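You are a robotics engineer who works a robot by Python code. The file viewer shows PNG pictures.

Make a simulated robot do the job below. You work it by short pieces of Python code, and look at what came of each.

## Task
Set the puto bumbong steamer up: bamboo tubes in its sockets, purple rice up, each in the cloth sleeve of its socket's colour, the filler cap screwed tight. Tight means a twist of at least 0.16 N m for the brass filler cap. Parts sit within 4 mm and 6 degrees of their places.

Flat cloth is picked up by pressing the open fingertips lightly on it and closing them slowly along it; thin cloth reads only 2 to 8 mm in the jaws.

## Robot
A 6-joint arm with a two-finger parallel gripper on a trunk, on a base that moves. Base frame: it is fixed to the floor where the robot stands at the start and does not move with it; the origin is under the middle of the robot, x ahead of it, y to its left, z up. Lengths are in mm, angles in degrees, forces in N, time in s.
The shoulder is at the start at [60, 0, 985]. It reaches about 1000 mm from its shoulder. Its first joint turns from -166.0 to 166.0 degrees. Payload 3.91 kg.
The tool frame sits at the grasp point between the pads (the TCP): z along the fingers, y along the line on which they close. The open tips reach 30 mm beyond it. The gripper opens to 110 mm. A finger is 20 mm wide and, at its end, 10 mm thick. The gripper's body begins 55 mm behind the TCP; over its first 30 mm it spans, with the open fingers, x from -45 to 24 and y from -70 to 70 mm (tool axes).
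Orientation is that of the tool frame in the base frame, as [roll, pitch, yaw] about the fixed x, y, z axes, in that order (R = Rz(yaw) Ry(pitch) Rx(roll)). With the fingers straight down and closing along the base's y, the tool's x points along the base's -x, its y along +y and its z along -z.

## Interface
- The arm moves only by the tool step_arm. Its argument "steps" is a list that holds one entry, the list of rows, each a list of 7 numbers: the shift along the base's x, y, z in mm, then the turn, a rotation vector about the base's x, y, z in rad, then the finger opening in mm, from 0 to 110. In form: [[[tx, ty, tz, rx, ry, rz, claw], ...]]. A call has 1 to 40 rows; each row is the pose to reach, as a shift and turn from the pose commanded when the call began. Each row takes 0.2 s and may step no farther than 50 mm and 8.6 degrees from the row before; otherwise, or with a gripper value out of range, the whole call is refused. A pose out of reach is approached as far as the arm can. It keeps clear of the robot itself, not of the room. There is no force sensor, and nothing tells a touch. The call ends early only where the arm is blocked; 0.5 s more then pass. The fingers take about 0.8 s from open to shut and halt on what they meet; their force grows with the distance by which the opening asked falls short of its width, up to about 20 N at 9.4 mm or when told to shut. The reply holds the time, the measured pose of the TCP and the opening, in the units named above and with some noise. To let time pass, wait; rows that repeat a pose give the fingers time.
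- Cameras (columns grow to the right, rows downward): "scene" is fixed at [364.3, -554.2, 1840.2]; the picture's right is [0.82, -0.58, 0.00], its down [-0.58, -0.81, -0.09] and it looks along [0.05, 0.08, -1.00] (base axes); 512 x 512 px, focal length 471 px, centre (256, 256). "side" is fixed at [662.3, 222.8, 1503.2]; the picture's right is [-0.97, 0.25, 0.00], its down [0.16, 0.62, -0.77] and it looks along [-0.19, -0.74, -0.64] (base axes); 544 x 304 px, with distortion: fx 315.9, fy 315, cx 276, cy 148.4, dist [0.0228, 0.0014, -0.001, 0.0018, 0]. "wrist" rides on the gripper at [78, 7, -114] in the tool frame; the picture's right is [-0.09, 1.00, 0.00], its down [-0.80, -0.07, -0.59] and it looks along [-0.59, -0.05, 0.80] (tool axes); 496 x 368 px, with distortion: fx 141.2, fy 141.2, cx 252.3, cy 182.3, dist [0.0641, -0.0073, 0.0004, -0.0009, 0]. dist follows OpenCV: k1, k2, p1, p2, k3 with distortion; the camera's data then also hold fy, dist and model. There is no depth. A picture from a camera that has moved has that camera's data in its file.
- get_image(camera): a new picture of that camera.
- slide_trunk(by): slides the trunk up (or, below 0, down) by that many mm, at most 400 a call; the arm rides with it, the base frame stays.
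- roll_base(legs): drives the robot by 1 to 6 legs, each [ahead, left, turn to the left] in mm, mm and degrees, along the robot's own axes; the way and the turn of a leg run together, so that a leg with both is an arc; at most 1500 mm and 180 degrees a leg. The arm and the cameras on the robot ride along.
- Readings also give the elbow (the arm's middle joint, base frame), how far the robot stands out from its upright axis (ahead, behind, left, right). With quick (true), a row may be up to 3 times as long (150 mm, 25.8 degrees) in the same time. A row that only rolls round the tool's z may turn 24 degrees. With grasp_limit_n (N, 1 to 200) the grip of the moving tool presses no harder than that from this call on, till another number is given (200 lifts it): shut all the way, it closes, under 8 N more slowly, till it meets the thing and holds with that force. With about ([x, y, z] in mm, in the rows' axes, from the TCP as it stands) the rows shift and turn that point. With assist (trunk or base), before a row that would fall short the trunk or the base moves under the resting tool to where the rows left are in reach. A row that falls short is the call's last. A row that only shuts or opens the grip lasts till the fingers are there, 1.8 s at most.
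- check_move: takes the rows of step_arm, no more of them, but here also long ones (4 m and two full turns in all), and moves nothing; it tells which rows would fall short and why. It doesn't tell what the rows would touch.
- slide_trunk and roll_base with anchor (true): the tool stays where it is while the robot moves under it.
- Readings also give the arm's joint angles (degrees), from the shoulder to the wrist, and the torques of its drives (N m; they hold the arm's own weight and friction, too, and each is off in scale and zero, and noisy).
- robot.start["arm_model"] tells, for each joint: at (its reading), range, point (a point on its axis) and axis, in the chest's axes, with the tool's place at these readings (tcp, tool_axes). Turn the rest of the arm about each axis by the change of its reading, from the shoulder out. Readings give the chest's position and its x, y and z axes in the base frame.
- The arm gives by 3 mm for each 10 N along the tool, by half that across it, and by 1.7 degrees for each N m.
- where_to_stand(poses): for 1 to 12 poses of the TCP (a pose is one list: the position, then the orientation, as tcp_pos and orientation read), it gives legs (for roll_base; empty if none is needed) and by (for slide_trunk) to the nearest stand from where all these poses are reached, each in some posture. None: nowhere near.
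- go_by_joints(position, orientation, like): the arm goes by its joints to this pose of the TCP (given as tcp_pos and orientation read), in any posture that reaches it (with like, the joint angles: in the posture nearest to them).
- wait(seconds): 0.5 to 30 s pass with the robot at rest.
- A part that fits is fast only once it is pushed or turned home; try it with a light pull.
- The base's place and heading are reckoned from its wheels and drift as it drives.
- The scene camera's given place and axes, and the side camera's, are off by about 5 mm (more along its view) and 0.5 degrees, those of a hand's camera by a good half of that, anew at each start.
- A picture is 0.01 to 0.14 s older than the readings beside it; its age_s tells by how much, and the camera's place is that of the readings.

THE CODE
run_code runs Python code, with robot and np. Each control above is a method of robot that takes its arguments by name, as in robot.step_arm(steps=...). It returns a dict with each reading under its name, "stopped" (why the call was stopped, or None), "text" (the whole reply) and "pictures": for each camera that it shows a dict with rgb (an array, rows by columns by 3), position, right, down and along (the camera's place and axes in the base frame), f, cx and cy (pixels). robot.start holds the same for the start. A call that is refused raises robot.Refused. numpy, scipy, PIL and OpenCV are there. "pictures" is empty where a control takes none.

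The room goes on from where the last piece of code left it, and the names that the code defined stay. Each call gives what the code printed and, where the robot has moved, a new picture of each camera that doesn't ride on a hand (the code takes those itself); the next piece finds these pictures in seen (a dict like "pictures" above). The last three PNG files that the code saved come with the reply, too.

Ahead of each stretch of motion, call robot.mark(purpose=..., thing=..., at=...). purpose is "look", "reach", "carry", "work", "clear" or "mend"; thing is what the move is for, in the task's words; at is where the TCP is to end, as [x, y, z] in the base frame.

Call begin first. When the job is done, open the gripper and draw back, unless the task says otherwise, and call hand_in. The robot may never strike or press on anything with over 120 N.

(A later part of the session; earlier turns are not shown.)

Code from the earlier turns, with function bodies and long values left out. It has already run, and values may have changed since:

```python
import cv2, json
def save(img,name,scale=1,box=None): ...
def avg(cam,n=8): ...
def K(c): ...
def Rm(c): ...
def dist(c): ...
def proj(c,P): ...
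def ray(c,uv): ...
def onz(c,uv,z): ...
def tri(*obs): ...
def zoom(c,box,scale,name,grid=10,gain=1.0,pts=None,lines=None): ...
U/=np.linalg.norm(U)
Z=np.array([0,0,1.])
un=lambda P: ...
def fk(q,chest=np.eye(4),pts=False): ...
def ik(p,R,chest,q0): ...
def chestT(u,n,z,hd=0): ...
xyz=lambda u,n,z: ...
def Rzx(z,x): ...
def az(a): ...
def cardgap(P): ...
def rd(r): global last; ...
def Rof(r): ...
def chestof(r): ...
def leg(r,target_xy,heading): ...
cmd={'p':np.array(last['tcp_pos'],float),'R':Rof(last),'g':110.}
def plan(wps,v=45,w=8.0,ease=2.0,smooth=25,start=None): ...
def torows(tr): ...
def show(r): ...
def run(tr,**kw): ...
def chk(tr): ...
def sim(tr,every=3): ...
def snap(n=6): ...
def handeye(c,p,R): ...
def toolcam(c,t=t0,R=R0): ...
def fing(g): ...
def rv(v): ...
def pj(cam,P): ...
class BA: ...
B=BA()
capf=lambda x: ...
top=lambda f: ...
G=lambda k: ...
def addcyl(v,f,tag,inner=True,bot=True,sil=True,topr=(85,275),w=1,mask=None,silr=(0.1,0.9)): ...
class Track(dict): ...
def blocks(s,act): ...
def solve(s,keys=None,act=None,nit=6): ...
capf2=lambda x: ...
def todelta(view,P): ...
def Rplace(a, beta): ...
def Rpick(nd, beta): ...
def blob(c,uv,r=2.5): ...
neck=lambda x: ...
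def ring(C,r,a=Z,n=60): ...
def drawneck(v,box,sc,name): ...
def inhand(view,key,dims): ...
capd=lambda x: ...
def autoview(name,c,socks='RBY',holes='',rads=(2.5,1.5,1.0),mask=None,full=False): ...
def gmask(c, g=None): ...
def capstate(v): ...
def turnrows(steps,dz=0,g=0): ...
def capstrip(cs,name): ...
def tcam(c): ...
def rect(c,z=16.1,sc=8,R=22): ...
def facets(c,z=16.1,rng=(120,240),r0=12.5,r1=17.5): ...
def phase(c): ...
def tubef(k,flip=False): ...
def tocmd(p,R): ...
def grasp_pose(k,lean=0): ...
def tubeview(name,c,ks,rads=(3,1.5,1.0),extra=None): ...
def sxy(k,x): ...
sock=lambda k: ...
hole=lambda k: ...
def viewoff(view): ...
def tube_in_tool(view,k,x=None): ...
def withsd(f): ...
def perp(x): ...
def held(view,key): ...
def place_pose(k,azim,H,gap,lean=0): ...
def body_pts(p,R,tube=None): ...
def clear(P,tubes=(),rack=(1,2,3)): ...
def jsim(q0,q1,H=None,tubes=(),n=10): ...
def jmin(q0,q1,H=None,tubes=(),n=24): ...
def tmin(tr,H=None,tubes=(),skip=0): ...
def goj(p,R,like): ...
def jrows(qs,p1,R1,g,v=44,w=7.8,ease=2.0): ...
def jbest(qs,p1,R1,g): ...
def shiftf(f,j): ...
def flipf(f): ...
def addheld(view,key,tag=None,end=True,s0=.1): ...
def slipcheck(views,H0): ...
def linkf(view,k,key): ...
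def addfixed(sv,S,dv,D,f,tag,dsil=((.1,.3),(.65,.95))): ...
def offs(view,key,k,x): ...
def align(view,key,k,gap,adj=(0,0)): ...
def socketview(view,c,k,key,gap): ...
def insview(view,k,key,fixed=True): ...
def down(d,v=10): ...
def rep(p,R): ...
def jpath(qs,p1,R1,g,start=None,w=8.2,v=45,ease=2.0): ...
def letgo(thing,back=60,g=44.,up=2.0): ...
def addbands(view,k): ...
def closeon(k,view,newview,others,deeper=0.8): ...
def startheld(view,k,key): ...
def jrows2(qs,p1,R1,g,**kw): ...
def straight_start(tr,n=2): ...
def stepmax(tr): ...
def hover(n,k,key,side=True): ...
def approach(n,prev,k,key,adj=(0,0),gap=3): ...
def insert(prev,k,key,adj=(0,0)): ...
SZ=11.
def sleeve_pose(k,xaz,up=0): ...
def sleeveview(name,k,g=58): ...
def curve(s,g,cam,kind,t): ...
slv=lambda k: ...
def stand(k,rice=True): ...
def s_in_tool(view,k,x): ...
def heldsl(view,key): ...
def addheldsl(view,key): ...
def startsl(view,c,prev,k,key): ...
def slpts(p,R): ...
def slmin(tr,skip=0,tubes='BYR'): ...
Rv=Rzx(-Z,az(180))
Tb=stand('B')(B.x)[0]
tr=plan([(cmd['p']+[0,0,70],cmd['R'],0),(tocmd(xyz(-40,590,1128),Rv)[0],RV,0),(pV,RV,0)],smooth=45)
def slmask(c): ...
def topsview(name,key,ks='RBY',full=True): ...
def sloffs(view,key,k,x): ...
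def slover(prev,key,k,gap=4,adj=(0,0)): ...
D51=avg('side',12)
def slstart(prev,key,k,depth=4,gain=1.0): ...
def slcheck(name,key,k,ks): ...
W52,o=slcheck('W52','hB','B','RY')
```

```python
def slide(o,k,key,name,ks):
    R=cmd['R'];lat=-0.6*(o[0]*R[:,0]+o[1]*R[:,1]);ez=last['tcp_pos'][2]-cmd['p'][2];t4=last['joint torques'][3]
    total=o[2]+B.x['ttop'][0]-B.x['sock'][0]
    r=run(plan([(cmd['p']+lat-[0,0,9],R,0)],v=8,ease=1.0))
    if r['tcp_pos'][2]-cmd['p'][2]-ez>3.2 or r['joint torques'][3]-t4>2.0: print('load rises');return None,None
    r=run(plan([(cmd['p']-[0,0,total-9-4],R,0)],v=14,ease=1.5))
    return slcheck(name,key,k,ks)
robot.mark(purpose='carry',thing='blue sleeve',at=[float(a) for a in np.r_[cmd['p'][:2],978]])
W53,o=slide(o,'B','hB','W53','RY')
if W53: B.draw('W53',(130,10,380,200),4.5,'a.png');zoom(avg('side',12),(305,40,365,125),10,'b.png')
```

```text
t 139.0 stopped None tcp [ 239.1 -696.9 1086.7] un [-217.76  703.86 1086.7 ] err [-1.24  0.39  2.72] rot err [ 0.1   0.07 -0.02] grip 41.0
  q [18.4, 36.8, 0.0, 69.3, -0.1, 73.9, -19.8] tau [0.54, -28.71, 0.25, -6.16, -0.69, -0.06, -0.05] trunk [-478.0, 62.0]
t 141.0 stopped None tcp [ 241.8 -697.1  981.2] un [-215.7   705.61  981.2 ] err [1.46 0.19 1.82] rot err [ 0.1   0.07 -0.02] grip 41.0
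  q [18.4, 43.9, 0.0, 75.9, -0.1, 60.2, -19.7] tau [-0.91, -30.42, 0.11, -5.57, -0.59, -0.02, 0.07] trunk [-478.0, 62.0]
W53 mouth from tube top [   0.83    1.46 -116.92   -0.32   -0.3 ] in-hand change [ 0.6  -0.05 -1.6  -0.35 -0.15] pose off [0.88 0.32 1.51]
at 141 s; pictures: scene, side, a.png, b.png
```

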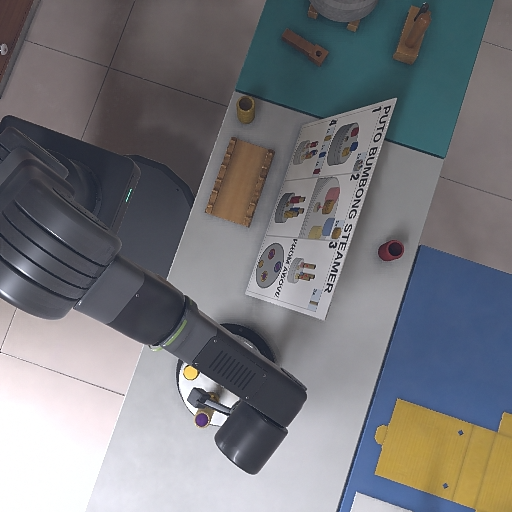

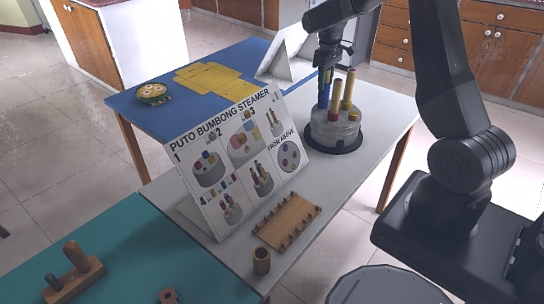

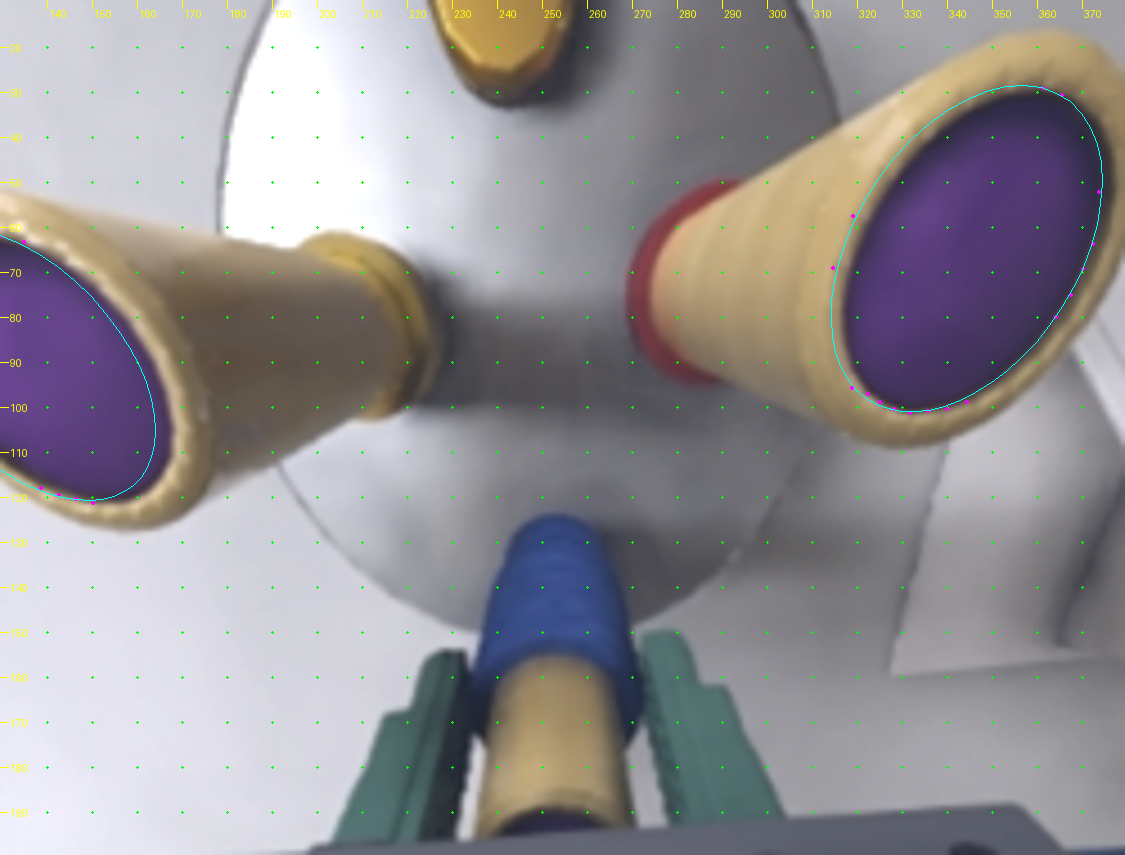

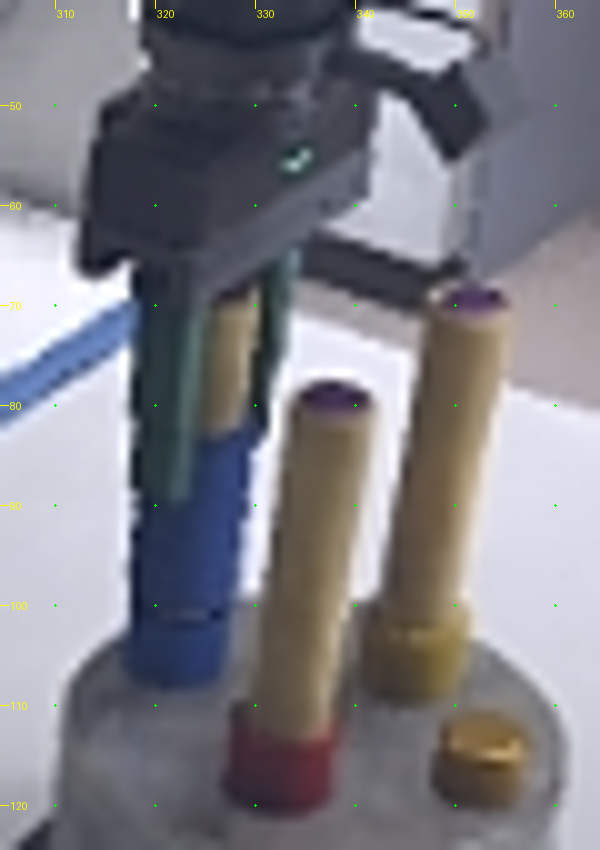

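```python
R=cmd['R'];r=run([(cmd['p']-[0,0,2.8],R,0),(cmd['p']-[0,0,5],R,0)])
zoom(avg('side',12),(305,60,365,125),12,'b.png')
```

```text
t 141.7 stopped None tcp [ 239.2 -697.4  977.9] un [-217.97  704.32  977.9 ] err [-1.14 -0.11  3.52] rot err [ 0.16 -0.01 -0.02] grip 41.0
  q [18.4, 44.2, 0.0, 76.2, -0.1, 59.7, -19.7] tau [0.95, -28.96, 0.15, -5.29, -0.6, -0.03, -0.09] trunk [-478.0, 62.0]
at 142 s; pictures: scene, side, b.png
```

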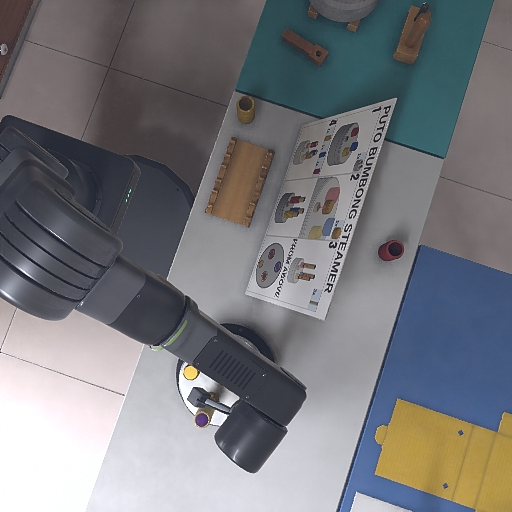

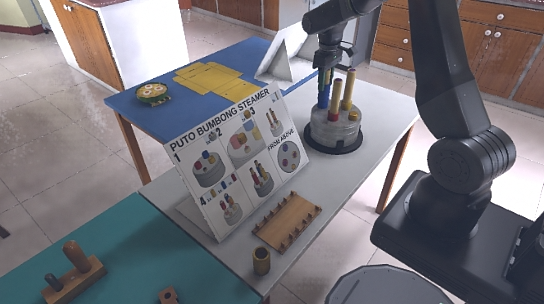

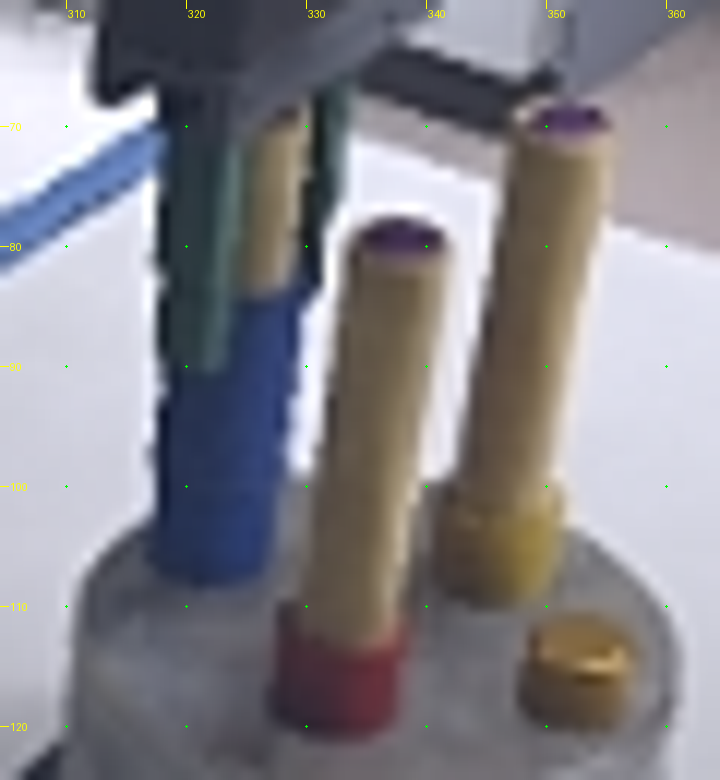

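```python
def slletgo(thing,up=102):
    p0=cmd['p']+[0,0,1.];R=cmd['R'].copy();robot.mark(purpose='clear',thing=thing,at=[float(a) for a in p0+[0,0,up]])
    return run([(p0,R,58.),(p0,R,58.)]+plan([(p0+[0,0,up],R,58)],v=36,ease=1.5,start=(p0,R,58.)))
r=slletgo('blue sleeve');W54=snap(10);W54['g']=58
offp=np.array([-.2,0,2.2]);pP,RP=tocmd(*sleeve_pose('Y',180,60))
tr=plan([(tocmd(xyz(-60,640,1092),Rv)[0],RP,58),(tocmd(xyz(290,520,985),Rv)[0],RP,58),(pP,RP,58)],smooth=50)
print(tmin(tr,None,'BYR'));sim(tr,3);rr=chk(tr)
zoom(W54,(150,30,350,200),5,'a.png',gain=1.1)
```

```text
t 143.5 stopped None tcp [ 239.2 -696.3 1079.4] un [-217.33  703.43 1079.4 ] err [-1.14  0.99  2.02] rot err [ 0.16 -0.01 -0.02] grip 58.3
  q [18.5, 37.0, 0.0, 70.1, 0.0, 72.9, -19.9] tau [-0.18, -28.87, -0.15, -6.34, -0.65, 0.08, 0.0] trunk [-478.0, 62.0]
{'card': 123, 'steamer': 151, 'sleeves': 42, 'rack': 70, 'chest': 150, 'TB': 31, 'TY': 49, 'TR': 35}
0 [-207.  700. 1078.] q [ 18.  36.   0.  72.   0.  72. -19.] e 0.0 card 322 wrist [-207.  700. 1283.]
3 [ -95.  652. 1085.] q [ 6. 26.  0. 87. -0. 67. -8.] e 0.0 card 300 wrist [ -95.  652. 1290.]
6 [  28.  607. 1063.] q [-10.  20.   0.  99.  -0.  61.   9.] e 0.0 card 298 wrist [  28.  607. 1268.]
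9 [ 149.  567. 1026.] q [-30.  21.   0. 106.  -0.  53.  28.] e 0.0 card 297 wrist [ 149.  567. 1231.]
12 [268. 528. 983.] q [-48.  28.   0. 105.  -0.  47.  47.] e 0.0 card 302 wrist [ 268.  528. 1188.]
15 [359. 502. 907.] q [-59.  41.   0. 100.  -0.  39.  57.] e 0.0 card 294 wrist [ 359.  502. 1112.]
16 [366. 500. 899.] q [-59.  42.   0. 100.  -0.  38.  58.] e 0.0 card 294 wrist [ 366.  500. 1104.]
max joint step 6.603896054419501
17 rows: every row is in reach
at 143 s; pictures: scene, side, a.png
```

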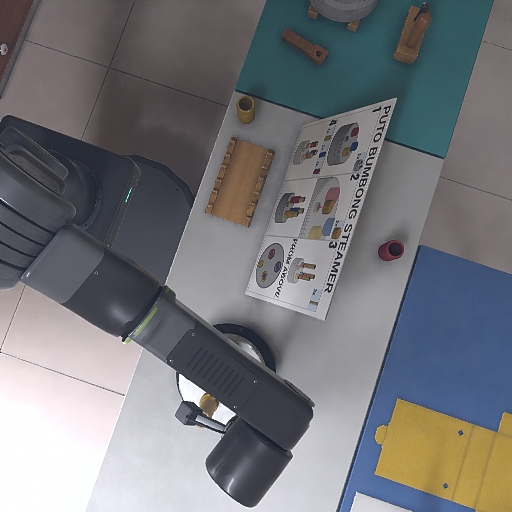

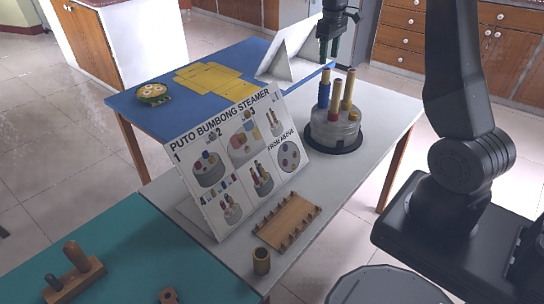

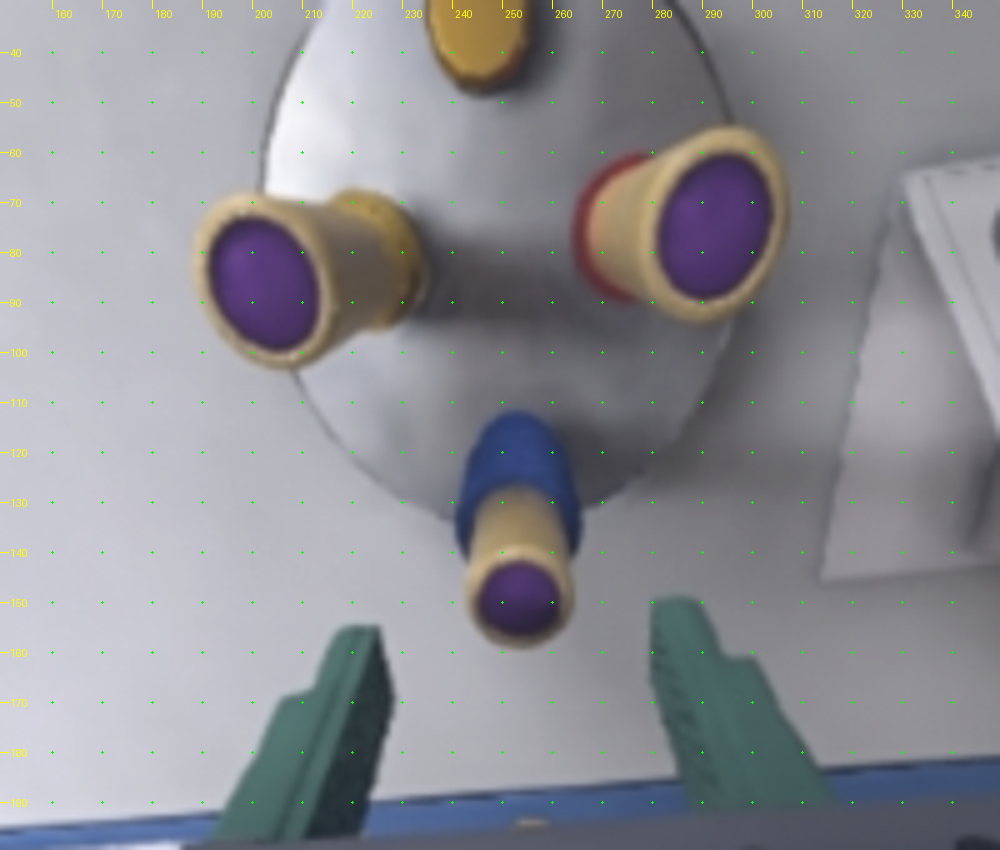

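```python
robot.mark(purpose='reach',thing='yellow sleeve',at=[float(a) for a in pP-[0,0,60]])
r=run(tr);S55=avg('scene',16)
W55,o=sleeveview('W55','Y');B.draw('W55',(215,95,290,170),10,'a.png',gain=1.4)
res=np.concatenate([i['r'] for i in B.items if i['view']=='W55' and len(i['e'][0])]);print(len(res),np.median(np.abs(res)))
if len(res)>50 and np.median(np.abs(res))<.35 and np.abs(o[:2]).max()<4:
    R=cmd['R'];r=run(plan([(cmd['p']+R@np.array([o[0],o[1],o[2]-SZ]),R,58)],v=22,ease=1.5))
    W56,o=sleeveview('W56','Y');B.draw('W56',(210,105,300,200),9,'b.png',gain=1.4)
zoom(S55,(175,335,280,440),8,'c.png')
```

```text
t 148.0 stopped None tcp [ 588.8 -188.1  901.5] un [364.68 499.08 901.5 ] err [-2.1   0.03  2.7 ] rot err [ 0.1   0.07 -0.01] grip 58.3
  q [-59.1, 41.6, 0.0, 100.2, 0.1, 38.2, 57.5] tau [-0.03, -27.21, 0.14, -2.95, -0.45, 0.05, 0.0] trunk [-478.0, 62.0]
sleeve top in tool, tilt [-0.74  2.06 70.88  0.1  -0.01] [0.27 0.17 0.6  0.11 0.11] view shift [-0.28 -0.12 -0.13 -0.   -0.02 -0.  ]
94 0.0812317085790486
t 149.3 stopped None tcp [ 591.6 -187.5  841.5] un [367.29 500.24 841.5 ] err [-1.42  0.05  2.58] rot err [ 0.1   0.07 -0.01] grip 58.3
  q [-59.1, 49.6, 0.0, 99.8, 0.2, 30.7, 57.6] tau [0.04, -29.07, 0.13, -1.87, -0.37, -0.07, -0.04] trunk [-478.0, 62.0]
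sleeve top in tool, tilt [ 1.34 -1.7  11.04  0.14  0.03] [0.26 0.14 0.48 0.11 0.11] view shift [ 0.27 -0.3   0.08  0.03 -0.03  0.  ]
at 149 s; pictures: scene, side, a.png, b.png, c.png
```

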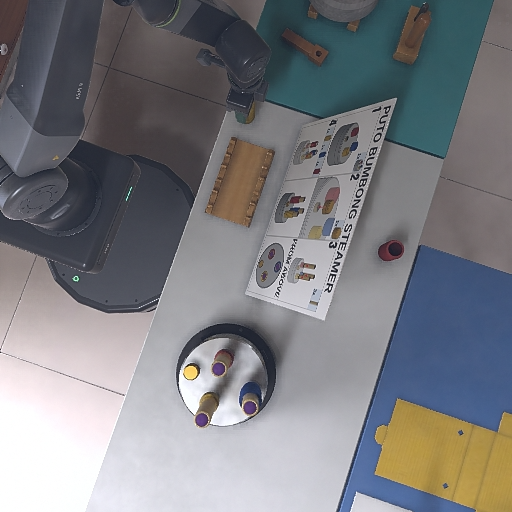

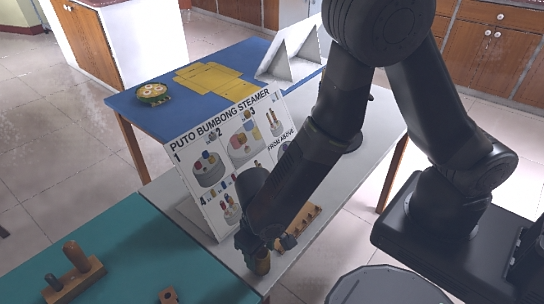

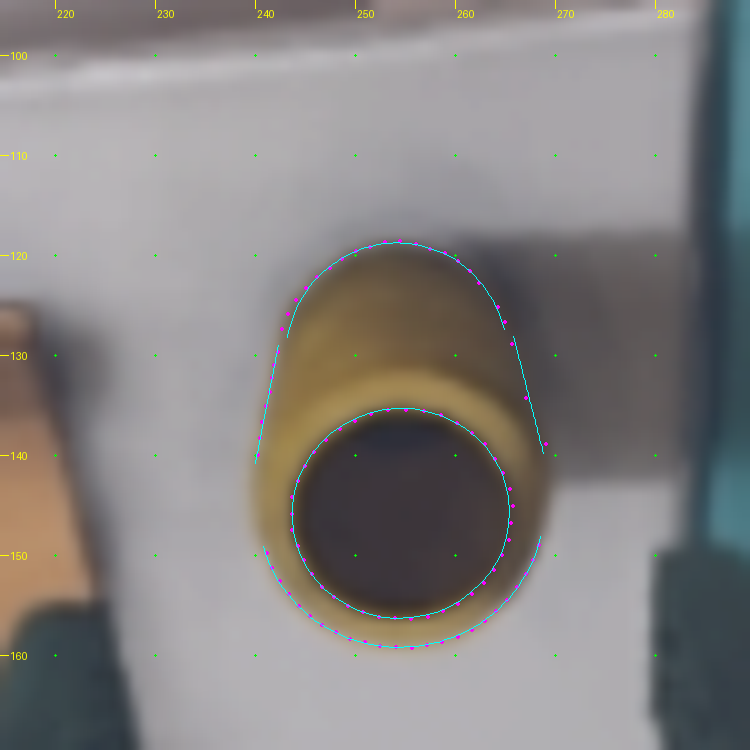

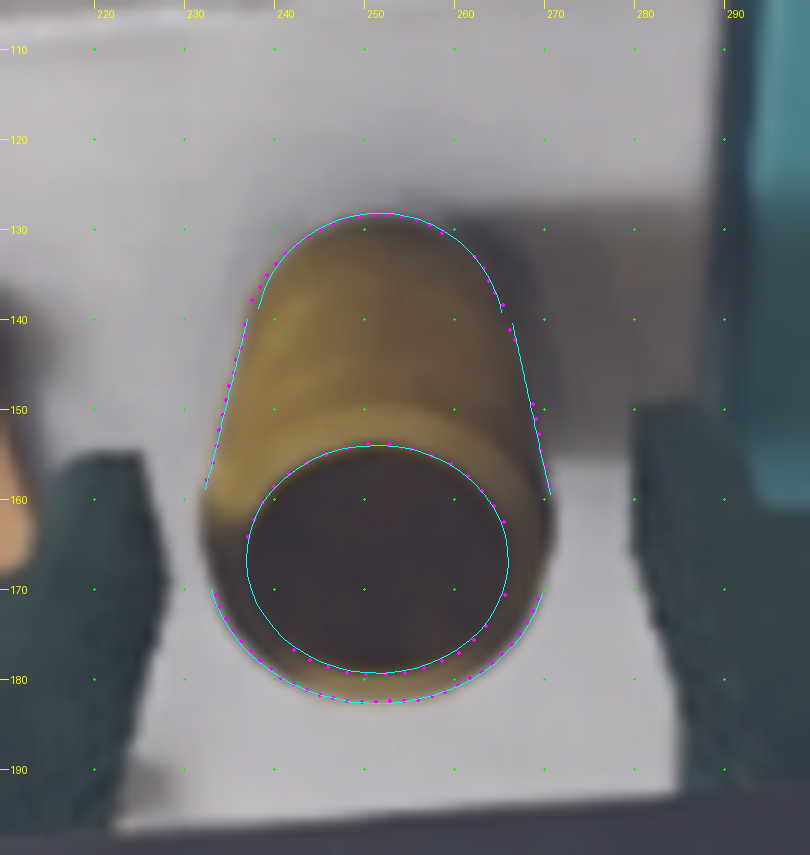

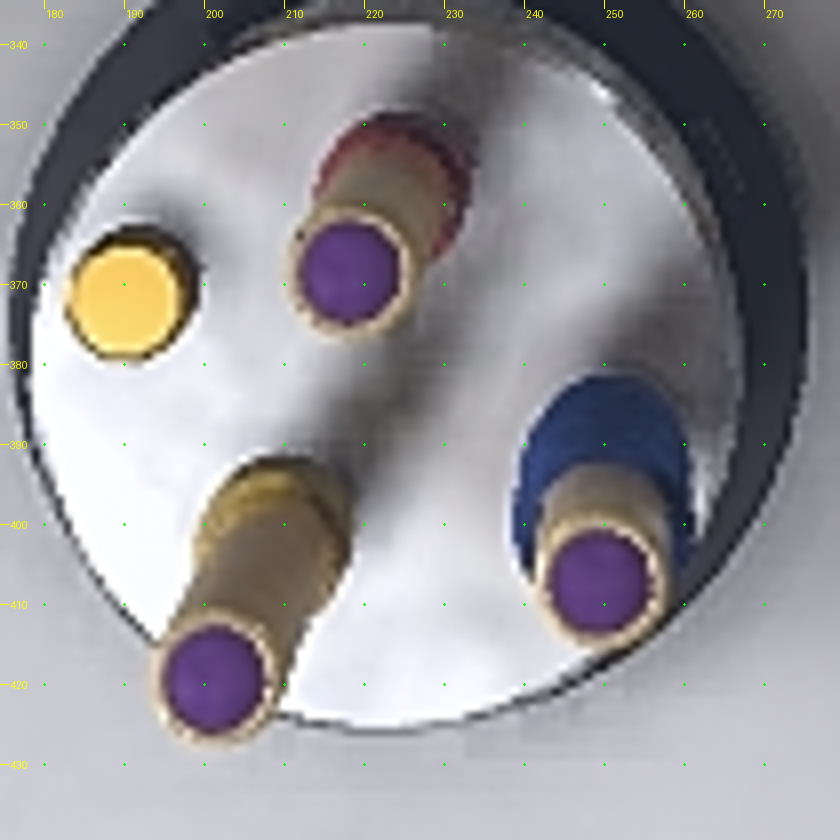

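```python
def slgrip(o,name,prev,k,key):
    t_=cmd['p']+cmd['R']@np.array([o[0]*.5,o[1]*.6,0])
    r=run([(t_,cmd['R'],50.),(t_,cmd['R'],0.)]);c=snap(12);c['g']=41
    startsl(name,c,prev,k,key);return c
W57=slgrip(o,'W57','W56','Y','hY')
Ty=stand('Y')(B.x)[0];pV,RV=tocmd(Ty+46*U+[0,0,81+28],Rv)
tr=plan([(cmd['p']+[0,0,70],cmd['R'],0),(tocmd(xyz(-40,600,1134),Rv)[0],RV,0),(pV,RV,0)],smooth=45)
m=slmin(tr,3);print(m,[un(p-cmd['p']).round(0) for p,R,g in tr[:3]]);rr=chk(tr)
if 39<last['grip_width']<43 and 'every row' in rr['text'] and min(m['TB'],m['TY'],m['TR'],m['card'])>22:
    robot.mark(purpose='carry',thing='yellow sleeve',at=[float(a) for a in tocmd(np.r_[Ty[:2],978],Rv)[0]])
    r=run(tr)
    W58=topsview('W58','hY','RY')
    print('sleeve mouth from tube top (tool x, y, up), lean',*withsd(lambda x:sloffs('W58','hY','Y',x)));B.rep(['hY','ttop','stR','stY','v_W58'])
    B.draw('W58',(180,70,330,200),7,'a.png')
```

```text
t 150.7 stopped None tcp [ 593.2 -188.6  842.1] un [367.94 502.08 842.1 ] err [ 1.39 -1.    3.18] rot err [-0.14 -0.1   0.09] grip 40.5
  q [-59.3, 49.3, 0.0, 100.2, -0.2, 30.3, 58.1] tau [0.3, -27.43, 0.34, -1.94, -0.21, 0.23, -0.05] trunk [-478.0, 62.0]
hY [ 1.15 -0.09 12.26  0.26  0.3 ] +- [0.28 0.15 0.5  0.19 0.18]
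{'card': 131, 'steamer': 147, 'sleeves': 43, 'rack': 60, 'chest': 146, 'TB': 48, 'TY': 27, 'TR': 26} [array([-1.,  0., 11.]), array([-8.,  2., 43.]), array([-31.,   7.,  80.])]
18 rows: every row is in reach
t 155.5 stopped None tcp [ 198.1 -640.4 1128.7] un [-217.56  634.05 1128.7 ] err [-1.19 -2.03  2.78] rot err [-0.2  -0.02  0.1 ] grip 40.5
  q [21.3, 27.0, 0.0, 77.1, 0.0, 75.7, -22.7] tau [0.39, -23.98, 0.2, -6.26, -0.62, 0.04, -0.05] trunk [-478.0, 62.0]
sleeve mouth from tube top (tool x, y, up), lean [-2.09 44.54 28.61  0.32  0.55] [0.36 0.25 0.86 0.23 0.23]
hY [ 0.93 -0.04 12.43  0.2   0.4 ] +- [0.27 0.14 0.47 0.16 0.15]
ttop [1018.4] +- [0.66]
stR [-0.93  0.38] +- [0.22 0.24]
stY [-0.38 -0.04] +- [0.26 0.27]
v_W58 [ 1.04 -0.23  0.48 -0.02 -0.08  0.  ] +- [0.33 0.34 0.49 0.11 0.11 0.11]
at 156 s; pictures: scene, side, a.png
```

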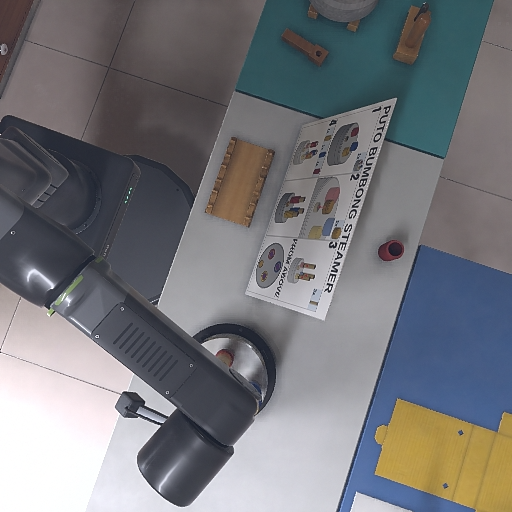

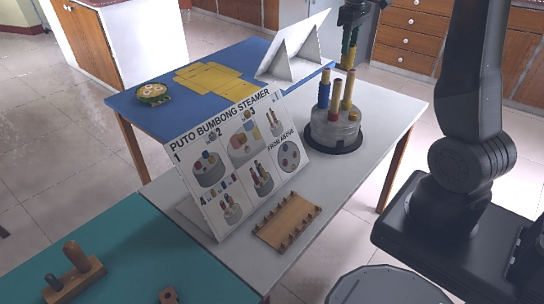

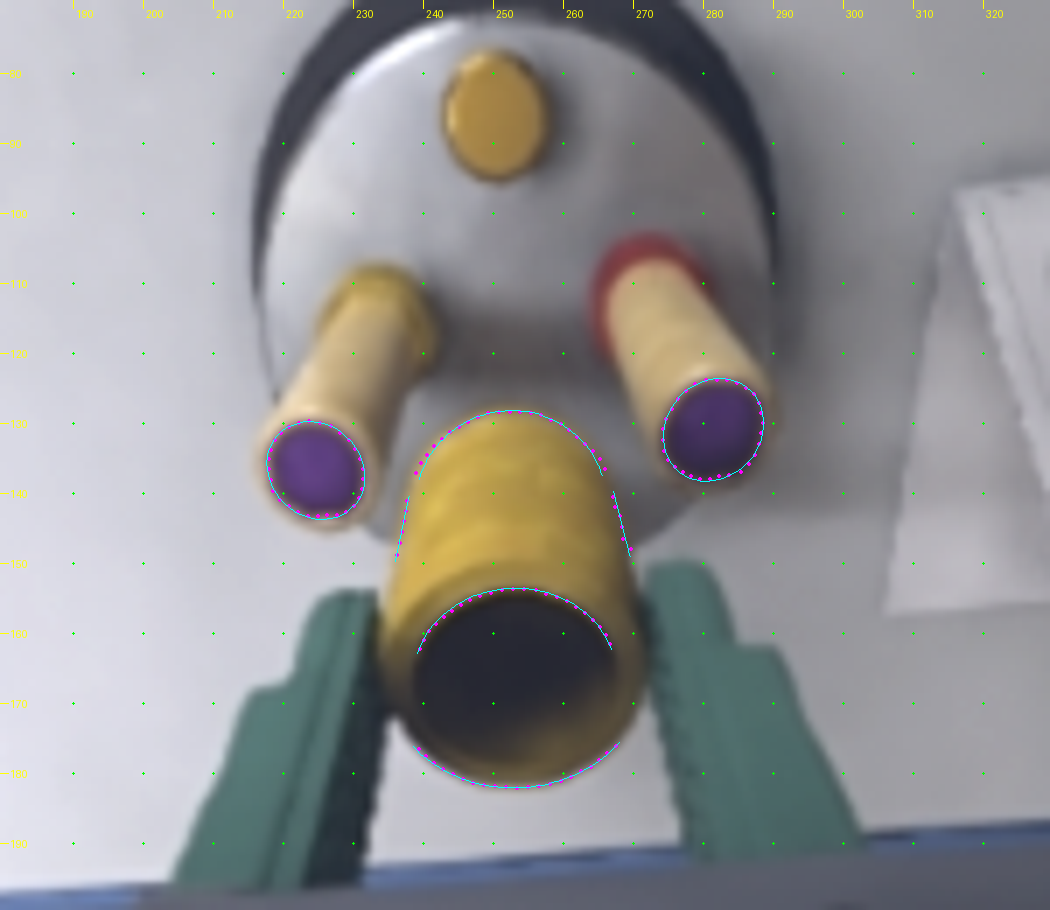

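```python
r=slover('W58','hY','Y',adj=(-1.4,-0.5))
W59=topsview('W59','hY','R')
o,sd=withsd(lambda x:sloffs('W59','hY','Y',x));print('sleeve mouth from tube top (tool x, y, up), lean',o,sd);B.rep(['hY','v_W59'])
B.draw('W59',(200,70,350,200),7,'a.png')
```

```text
t 157.0 stopped None tcp [ 164.3 -664.8 1103.2] un [-259.25  633.83 1103.2 ] err [ 2.03 -0.77  1.89] rot err [-0.2  -0.02  0.1 ] grip 40.5
  q [25.9, 31.0, 0.0, 75.5, 0.1, 73.3, -27.3] tau [0.16, -26.41, 0.0, -6.23, -0.66, -0.08, -0.04] trunk [-478.0, 62.0]
sleeve mouth from tube top (tool x, y, up), lean [-0.82  1.48  2.43  0.25  0.6 ] [0.39 0.33 0.83 0.22 0.22]
hY [ 0.86 -0.01 12.53  0.14  0.42] +- [0.24 0.13 0.43 0.15 0.13]
v_W59 [-0.2   0.21  0.13  0.02 -0.    0.02] +- [0.42 0.32 0.55 0.12 0.11 0.12]
at 157 s; pictures: scene, side, a.png
```

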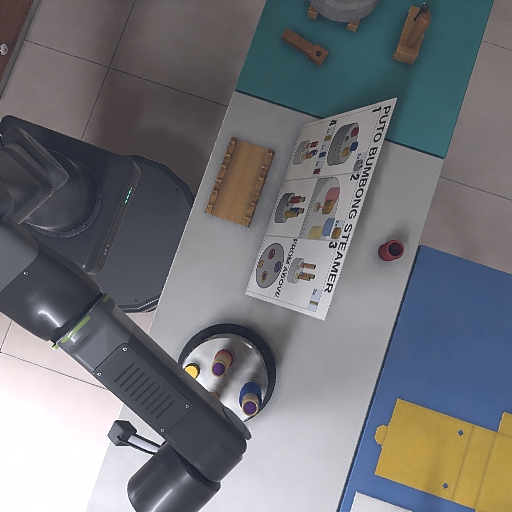

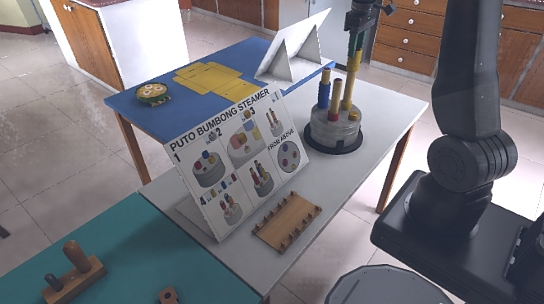

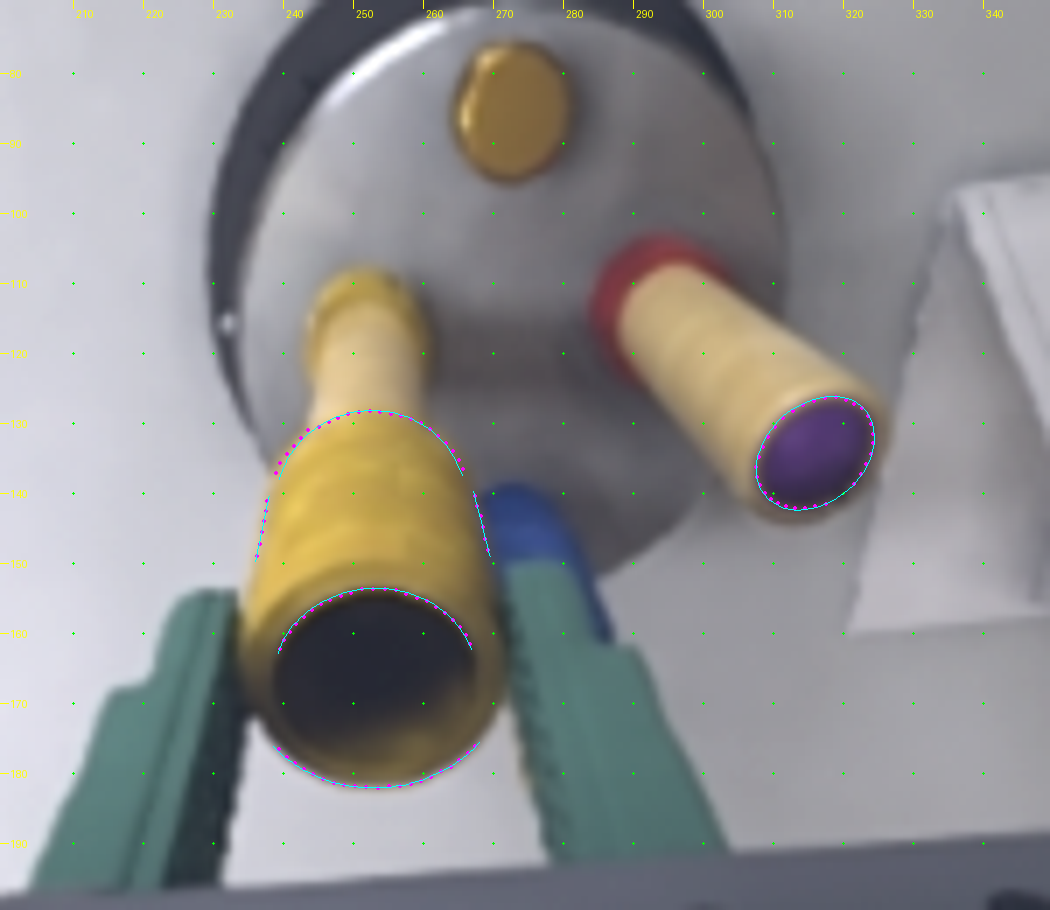

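```python
e0=viewoff('W59')[0][2]
r,tau0=slstart('W59','hY','Y',gain=.6)
W60,o=slcheck('W60','hY','Y','R')
if o[2]<-2.8 and r['joint torques'][3]-tau0[3]<1.0 and abs(o[3])<1.2:
    W61,o=slide(o,'Y','hY','W61','')  if False else (None,o)
print(o)
```

```text
t 158.0 stopped None tcp [ 160.1 -665.5 1096. ] un [-263.06  631.92 1096.  ] err [-1.16 -1.35  1.12] rot err [-0.14 -0.1   0.1 ] grip 40.5
  q [26.1, 31.5, 0.0, 75.9, 0.1, 72.4, -27.6] tau [0.06, -26.63, 0.12, -6.13, -0.74, -0.07, 0.01] trunk [-478.0, 62.0]
W60 mouth from tube top [-0.01 -1.33 -4.94  0.03  0.46] in-hand change [-0.22  0.08  0.28 -0.23  0.04] pose off [-0.26 -2.03  1.52]
[-0.01 -1.33 -4.94  0.03  0.46]
at 158 s; pictures: scene, side
```

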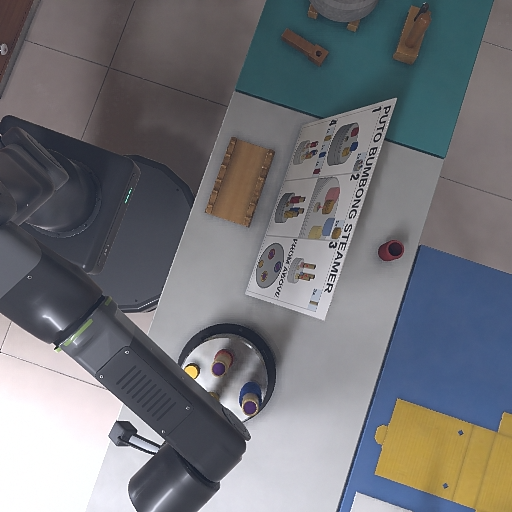

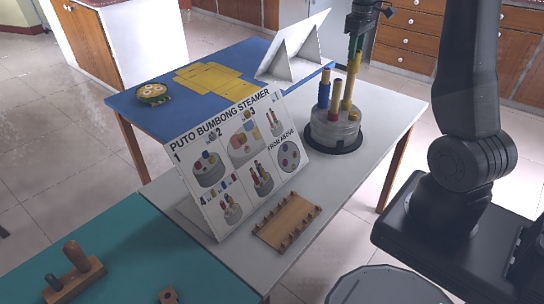

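```python
def slide2(o):
    R=cmd['R'];lat=-0.5*(o[0]*R[:,0]+o[1]*R[:,1]);t4=last['joint torques'][3]
    total=o[2]+B.x['ttop'][0]-B.x['sock'][0]
    r=run(plan([(cmd['p']+lat-[0,0,14],R,0)],v=10,ease=1.0))
    if r['tcp_pos'][2]-cmd['p'][2]>5.0 or r['joint torques'][3]-t4>2.0: print('load rises');return False
    p1=cmd['p']-[0,0,total-14+1.5]
    r=run(plan([(p1+[0,0,3],R,0)],v=15,ease=1.5)+[(p1,R,0)]);return True
ok=slide2(o)
c=snap(8);zoom(c,(150,60,380,200),5,'a.png');zoom(avg('side',12),(305,50,375,130),11,'b.png')
print('sleeve bottom z',last['tcp_pos'][2]-B.x['hY'][2]-B.x['slv'][0])
```

```text
t 159.0 stopped None tcp [ 163.5 -664.4 1082.6] un [-259.66  633.04 1082.6 ] err [ 1.7  -0.64  1.72] rot err [-0.2  -0.02  0.1 ] grip 40.5
  q [26.0, 32.2, 0.0, 77.3, 0.1, 70.4, -27.4] tau [0.36, -27.25, 0.09, -6.1, -0.65, -0.04, -0.03] trunk [-478.0, 62.0]
t 161.2 stopped None tcp [ 163.1 -663.6  979.3] un [-259.51  632.16  979.3 ] err [1.3  0.16 2.65] rot err [-0.06 -0.04  0.1 ] grip 40.5
  q [25.9, 39.9, 0.0, 83.9, 0.1, 56.1, -27.4] tau [0.66, -25.81, 0.06, -4.27, -0.45, -0.24, -0.06] trunk [-478.0, 62.0]
sleeve bottom z 897.1152494281829
at 161 s; pictures: scene, side, a.png, b.png
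```

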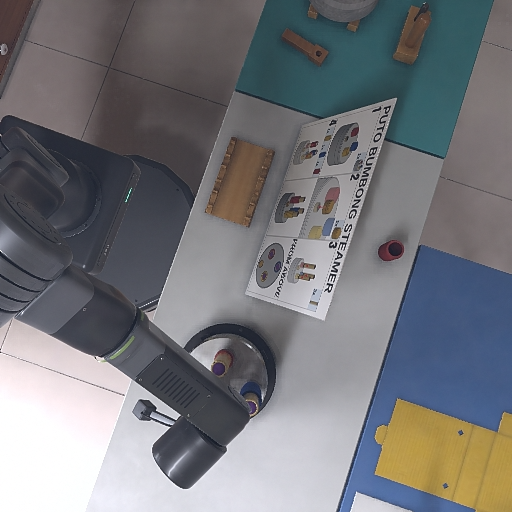

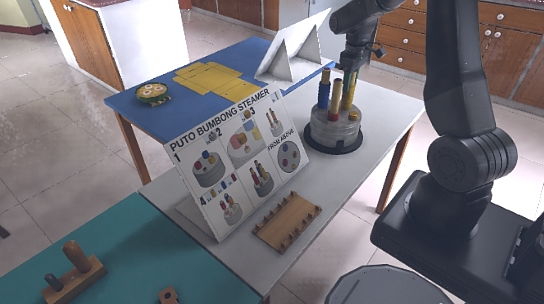

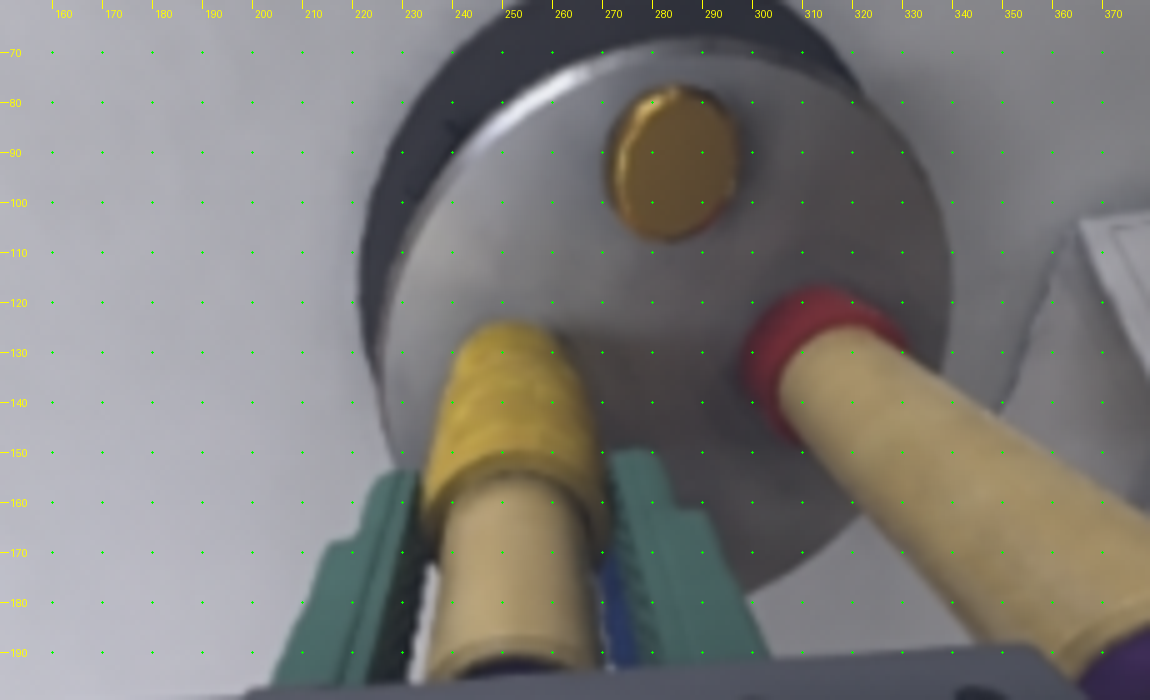

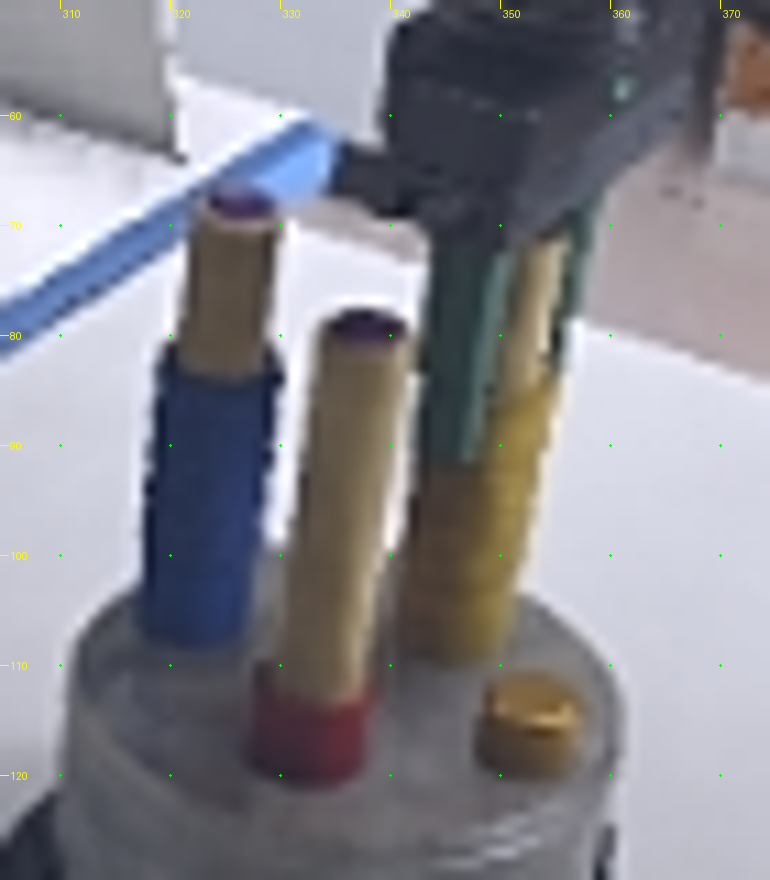

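```python
p0=cmd['p']+[0,0,1.];R=cmd['R'].copy();robot.mark(purpose='clear',thing='yellow sleeve',at=[float(a) for a in p0+[0,0,61]])
r=run([(p0,R,58.)])
if r['grip_width']>54:
    r=rd(robot.slide_trunk(by=61));cmd['p']=cmd['p']+[0,0,61];show(r);C=chestof(last)
    offp=np.array([0,-.5,1.5])
    pP,RP=tocmd(*sleeve_pose('R',-90,62))
    tr=plan([(cmd['p']+[0,0,62],cmd['R'],58),(tocmd(xyz(140,893,1112),Rv)[0],Rzx(-Z,az(-98)),58),(pP+[0,0,110],RP,58),(pP,RP,58)],smooth=24)
    print(tmin(tr,None,'BYR',skip=2));sim(tr,2);rr=chk(tr)
    print([ (p-cmd['p']).round(0) for p,R,g in tr[:4]])
    q,e=ik(pP-[0,0,62],RP,C,[-15,78,0,38,0,63,-75]);print(q,cardgap(fk(q,C,True)[1]))
```

```text
t 162.0 stopped None tcp [ 162.6 -663.3  979.2] un [-259.74  631.62  979.2 ] err [0.8  0.46 1.55] rot err [ 0.   -0.13  0.1 ] grip 57.6
  q [26.0, 39.9, 0.0, 83.9, 0.2, 56.1, -27.5] tau [0.66, -28.9, -0.02, -4.82, -0.66, -0.07, -0.04] trunk [-478.0, 62.0]
t 163.3 stopped None tcp [ 162.3 -662.1 1039.6] un [-259.27  630.47 1039.6 ] err [0.5  1.66 0.95] rot err [ 0.   -0.13  0.1 ] grip 57.6
  q [26.0, 39.8, 0.0, 83.8, 0.2, 56.3, -27.5] tau [-0.3, -28.91, 0.25, -5.18, -0.61, 0.06, 0.04] trunk [-539.0, 1.0]
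{'card': 51, 'steamer': 173, 'sleeves': 44, 'rack': 268, 'chest': 322, 'TB': 53, 'TY': 51, 'TR': 53}
0 [-261.  632. 1049.] q [ 26.  39.   0.  83.   0.  58. -27.] e 0.0 card 357 wrist [-261.  631. 1254.]
2 [-229.  652. 1101.] q [ 22.  35.   0.  80.  -0.  65. -30.] e 0.0 card 366 wrist [-229.  652. 1306.]
4 [-158.  699. 1103.] q [ 12.  36.   0.  78.  -0.  66. -35.] e 0.0 card 320 wrist [-158.  699. 1308.]
6 [ -87.  746. 1105.] q [  4.  39.   0.  73.  -0.  68. -42.] e 0.0 card 290 wrist [ -87.  745. 1310.]
8 [ -16.  792. 1107.] q [ -3.  43.   0.  66.  -0.  71. -49.] e 0.0 card 284 wrist [ -16.  792. 1312.]
10 [  55.  839. 1109.] q [-10.  48.   0.  56.  -0.  76. -57.] e 0.0 card 291 wrist [  55.  839. 1314.]
12 [ 126.  885. 1104.] q [-15.  56.   0.  42.  -0.  82. -67.] e 0.0 card 298 wrist [ 126.  885. 1309.]
14 [ 154.  906. 1029.] q [-17.  63.   0.  39.  -0.  77. -73.] e 0.0 card 235 wrist [ 154.  906. 1234.]
16 [159. 909. 944.] q [-17.  70.   0.  41.  -0.  70. -74.] e 0.0 card 166 wrist [ 159.  909. 1149.]
18 [159. 909. 902.] q [-17.  73.   0.  41.  -0.  66. -74.] e 0.0 card 132 wrist [ 159.  909. 1107.]
max joint step 7.101299721205983
19 rows: every row is in reach
[array([ 0.,  0., 11.]), array([ 4.,  0., 42.]), array([38.,  2., 62.]), array([80.,  4., 64.])]
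[-17.34  78.64   0.    39.26  -0.07  62.03 -74.03] 86.062568679838
at 163 s; pictures: scene, side
```

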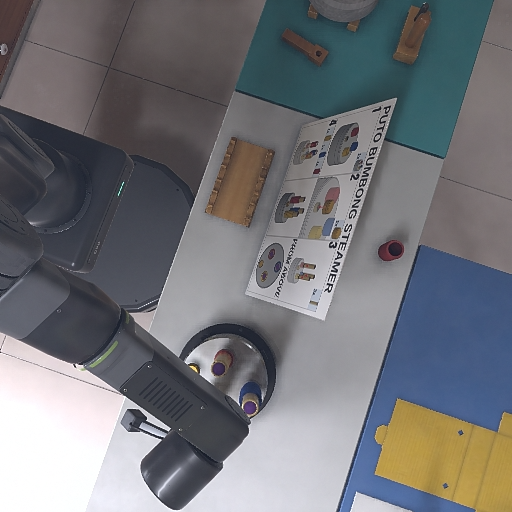

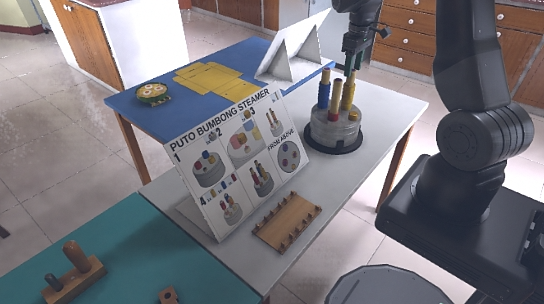

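```python
robot.mark(purpose='reach',thing='red sleeve',at=[float(a) for a in pP-[0,0,62]])
r=run(tr);S62=avg('scene',16);D62=avg('side',8)
W62,o=sleeveview('W62','R');B.draw('W62',(215,95,290,170),10,'a.png',gain=1.4)
res=np.concatenate([i['r'] for i in B.items if i['view']=='W62' and len(i['e'][0])]);print(len(res),np.median(np.abs(res)))
zoom(D62,(130,10,330,190),5,'b.png',gain=1.5);zoom(S62,(175,335,280,440),8,'c.png')
```

```text
t 168.1 stopped None tcp [ 666.1 -644.1  905.1] un [158.26 912.97 905.1 ] err [ 1.71 -3.18  3.21] rot err [ 0.11  0.07 -0.  ] grip 57.6
  q [-16.9, 72.8, 0.0, 40.2, 0.1, 66.9, -74.6] tau [0.04, -41.35, 0.22, -6.05, -0.63, 0.04, -0.08] trunk [-539.0, 1.0]
sleeve top in tool, tilt [-0.49  2.83 74.43 -0.05  0.12] [0.27 0.16 0.6  0.11 0.11] view shift [-0.04  0.49  0.23  0.03 -0.   -0.  ]
98 0.09885687886776627
at 168 s; pictures: scene, side, a.png, b.png, c.png
```

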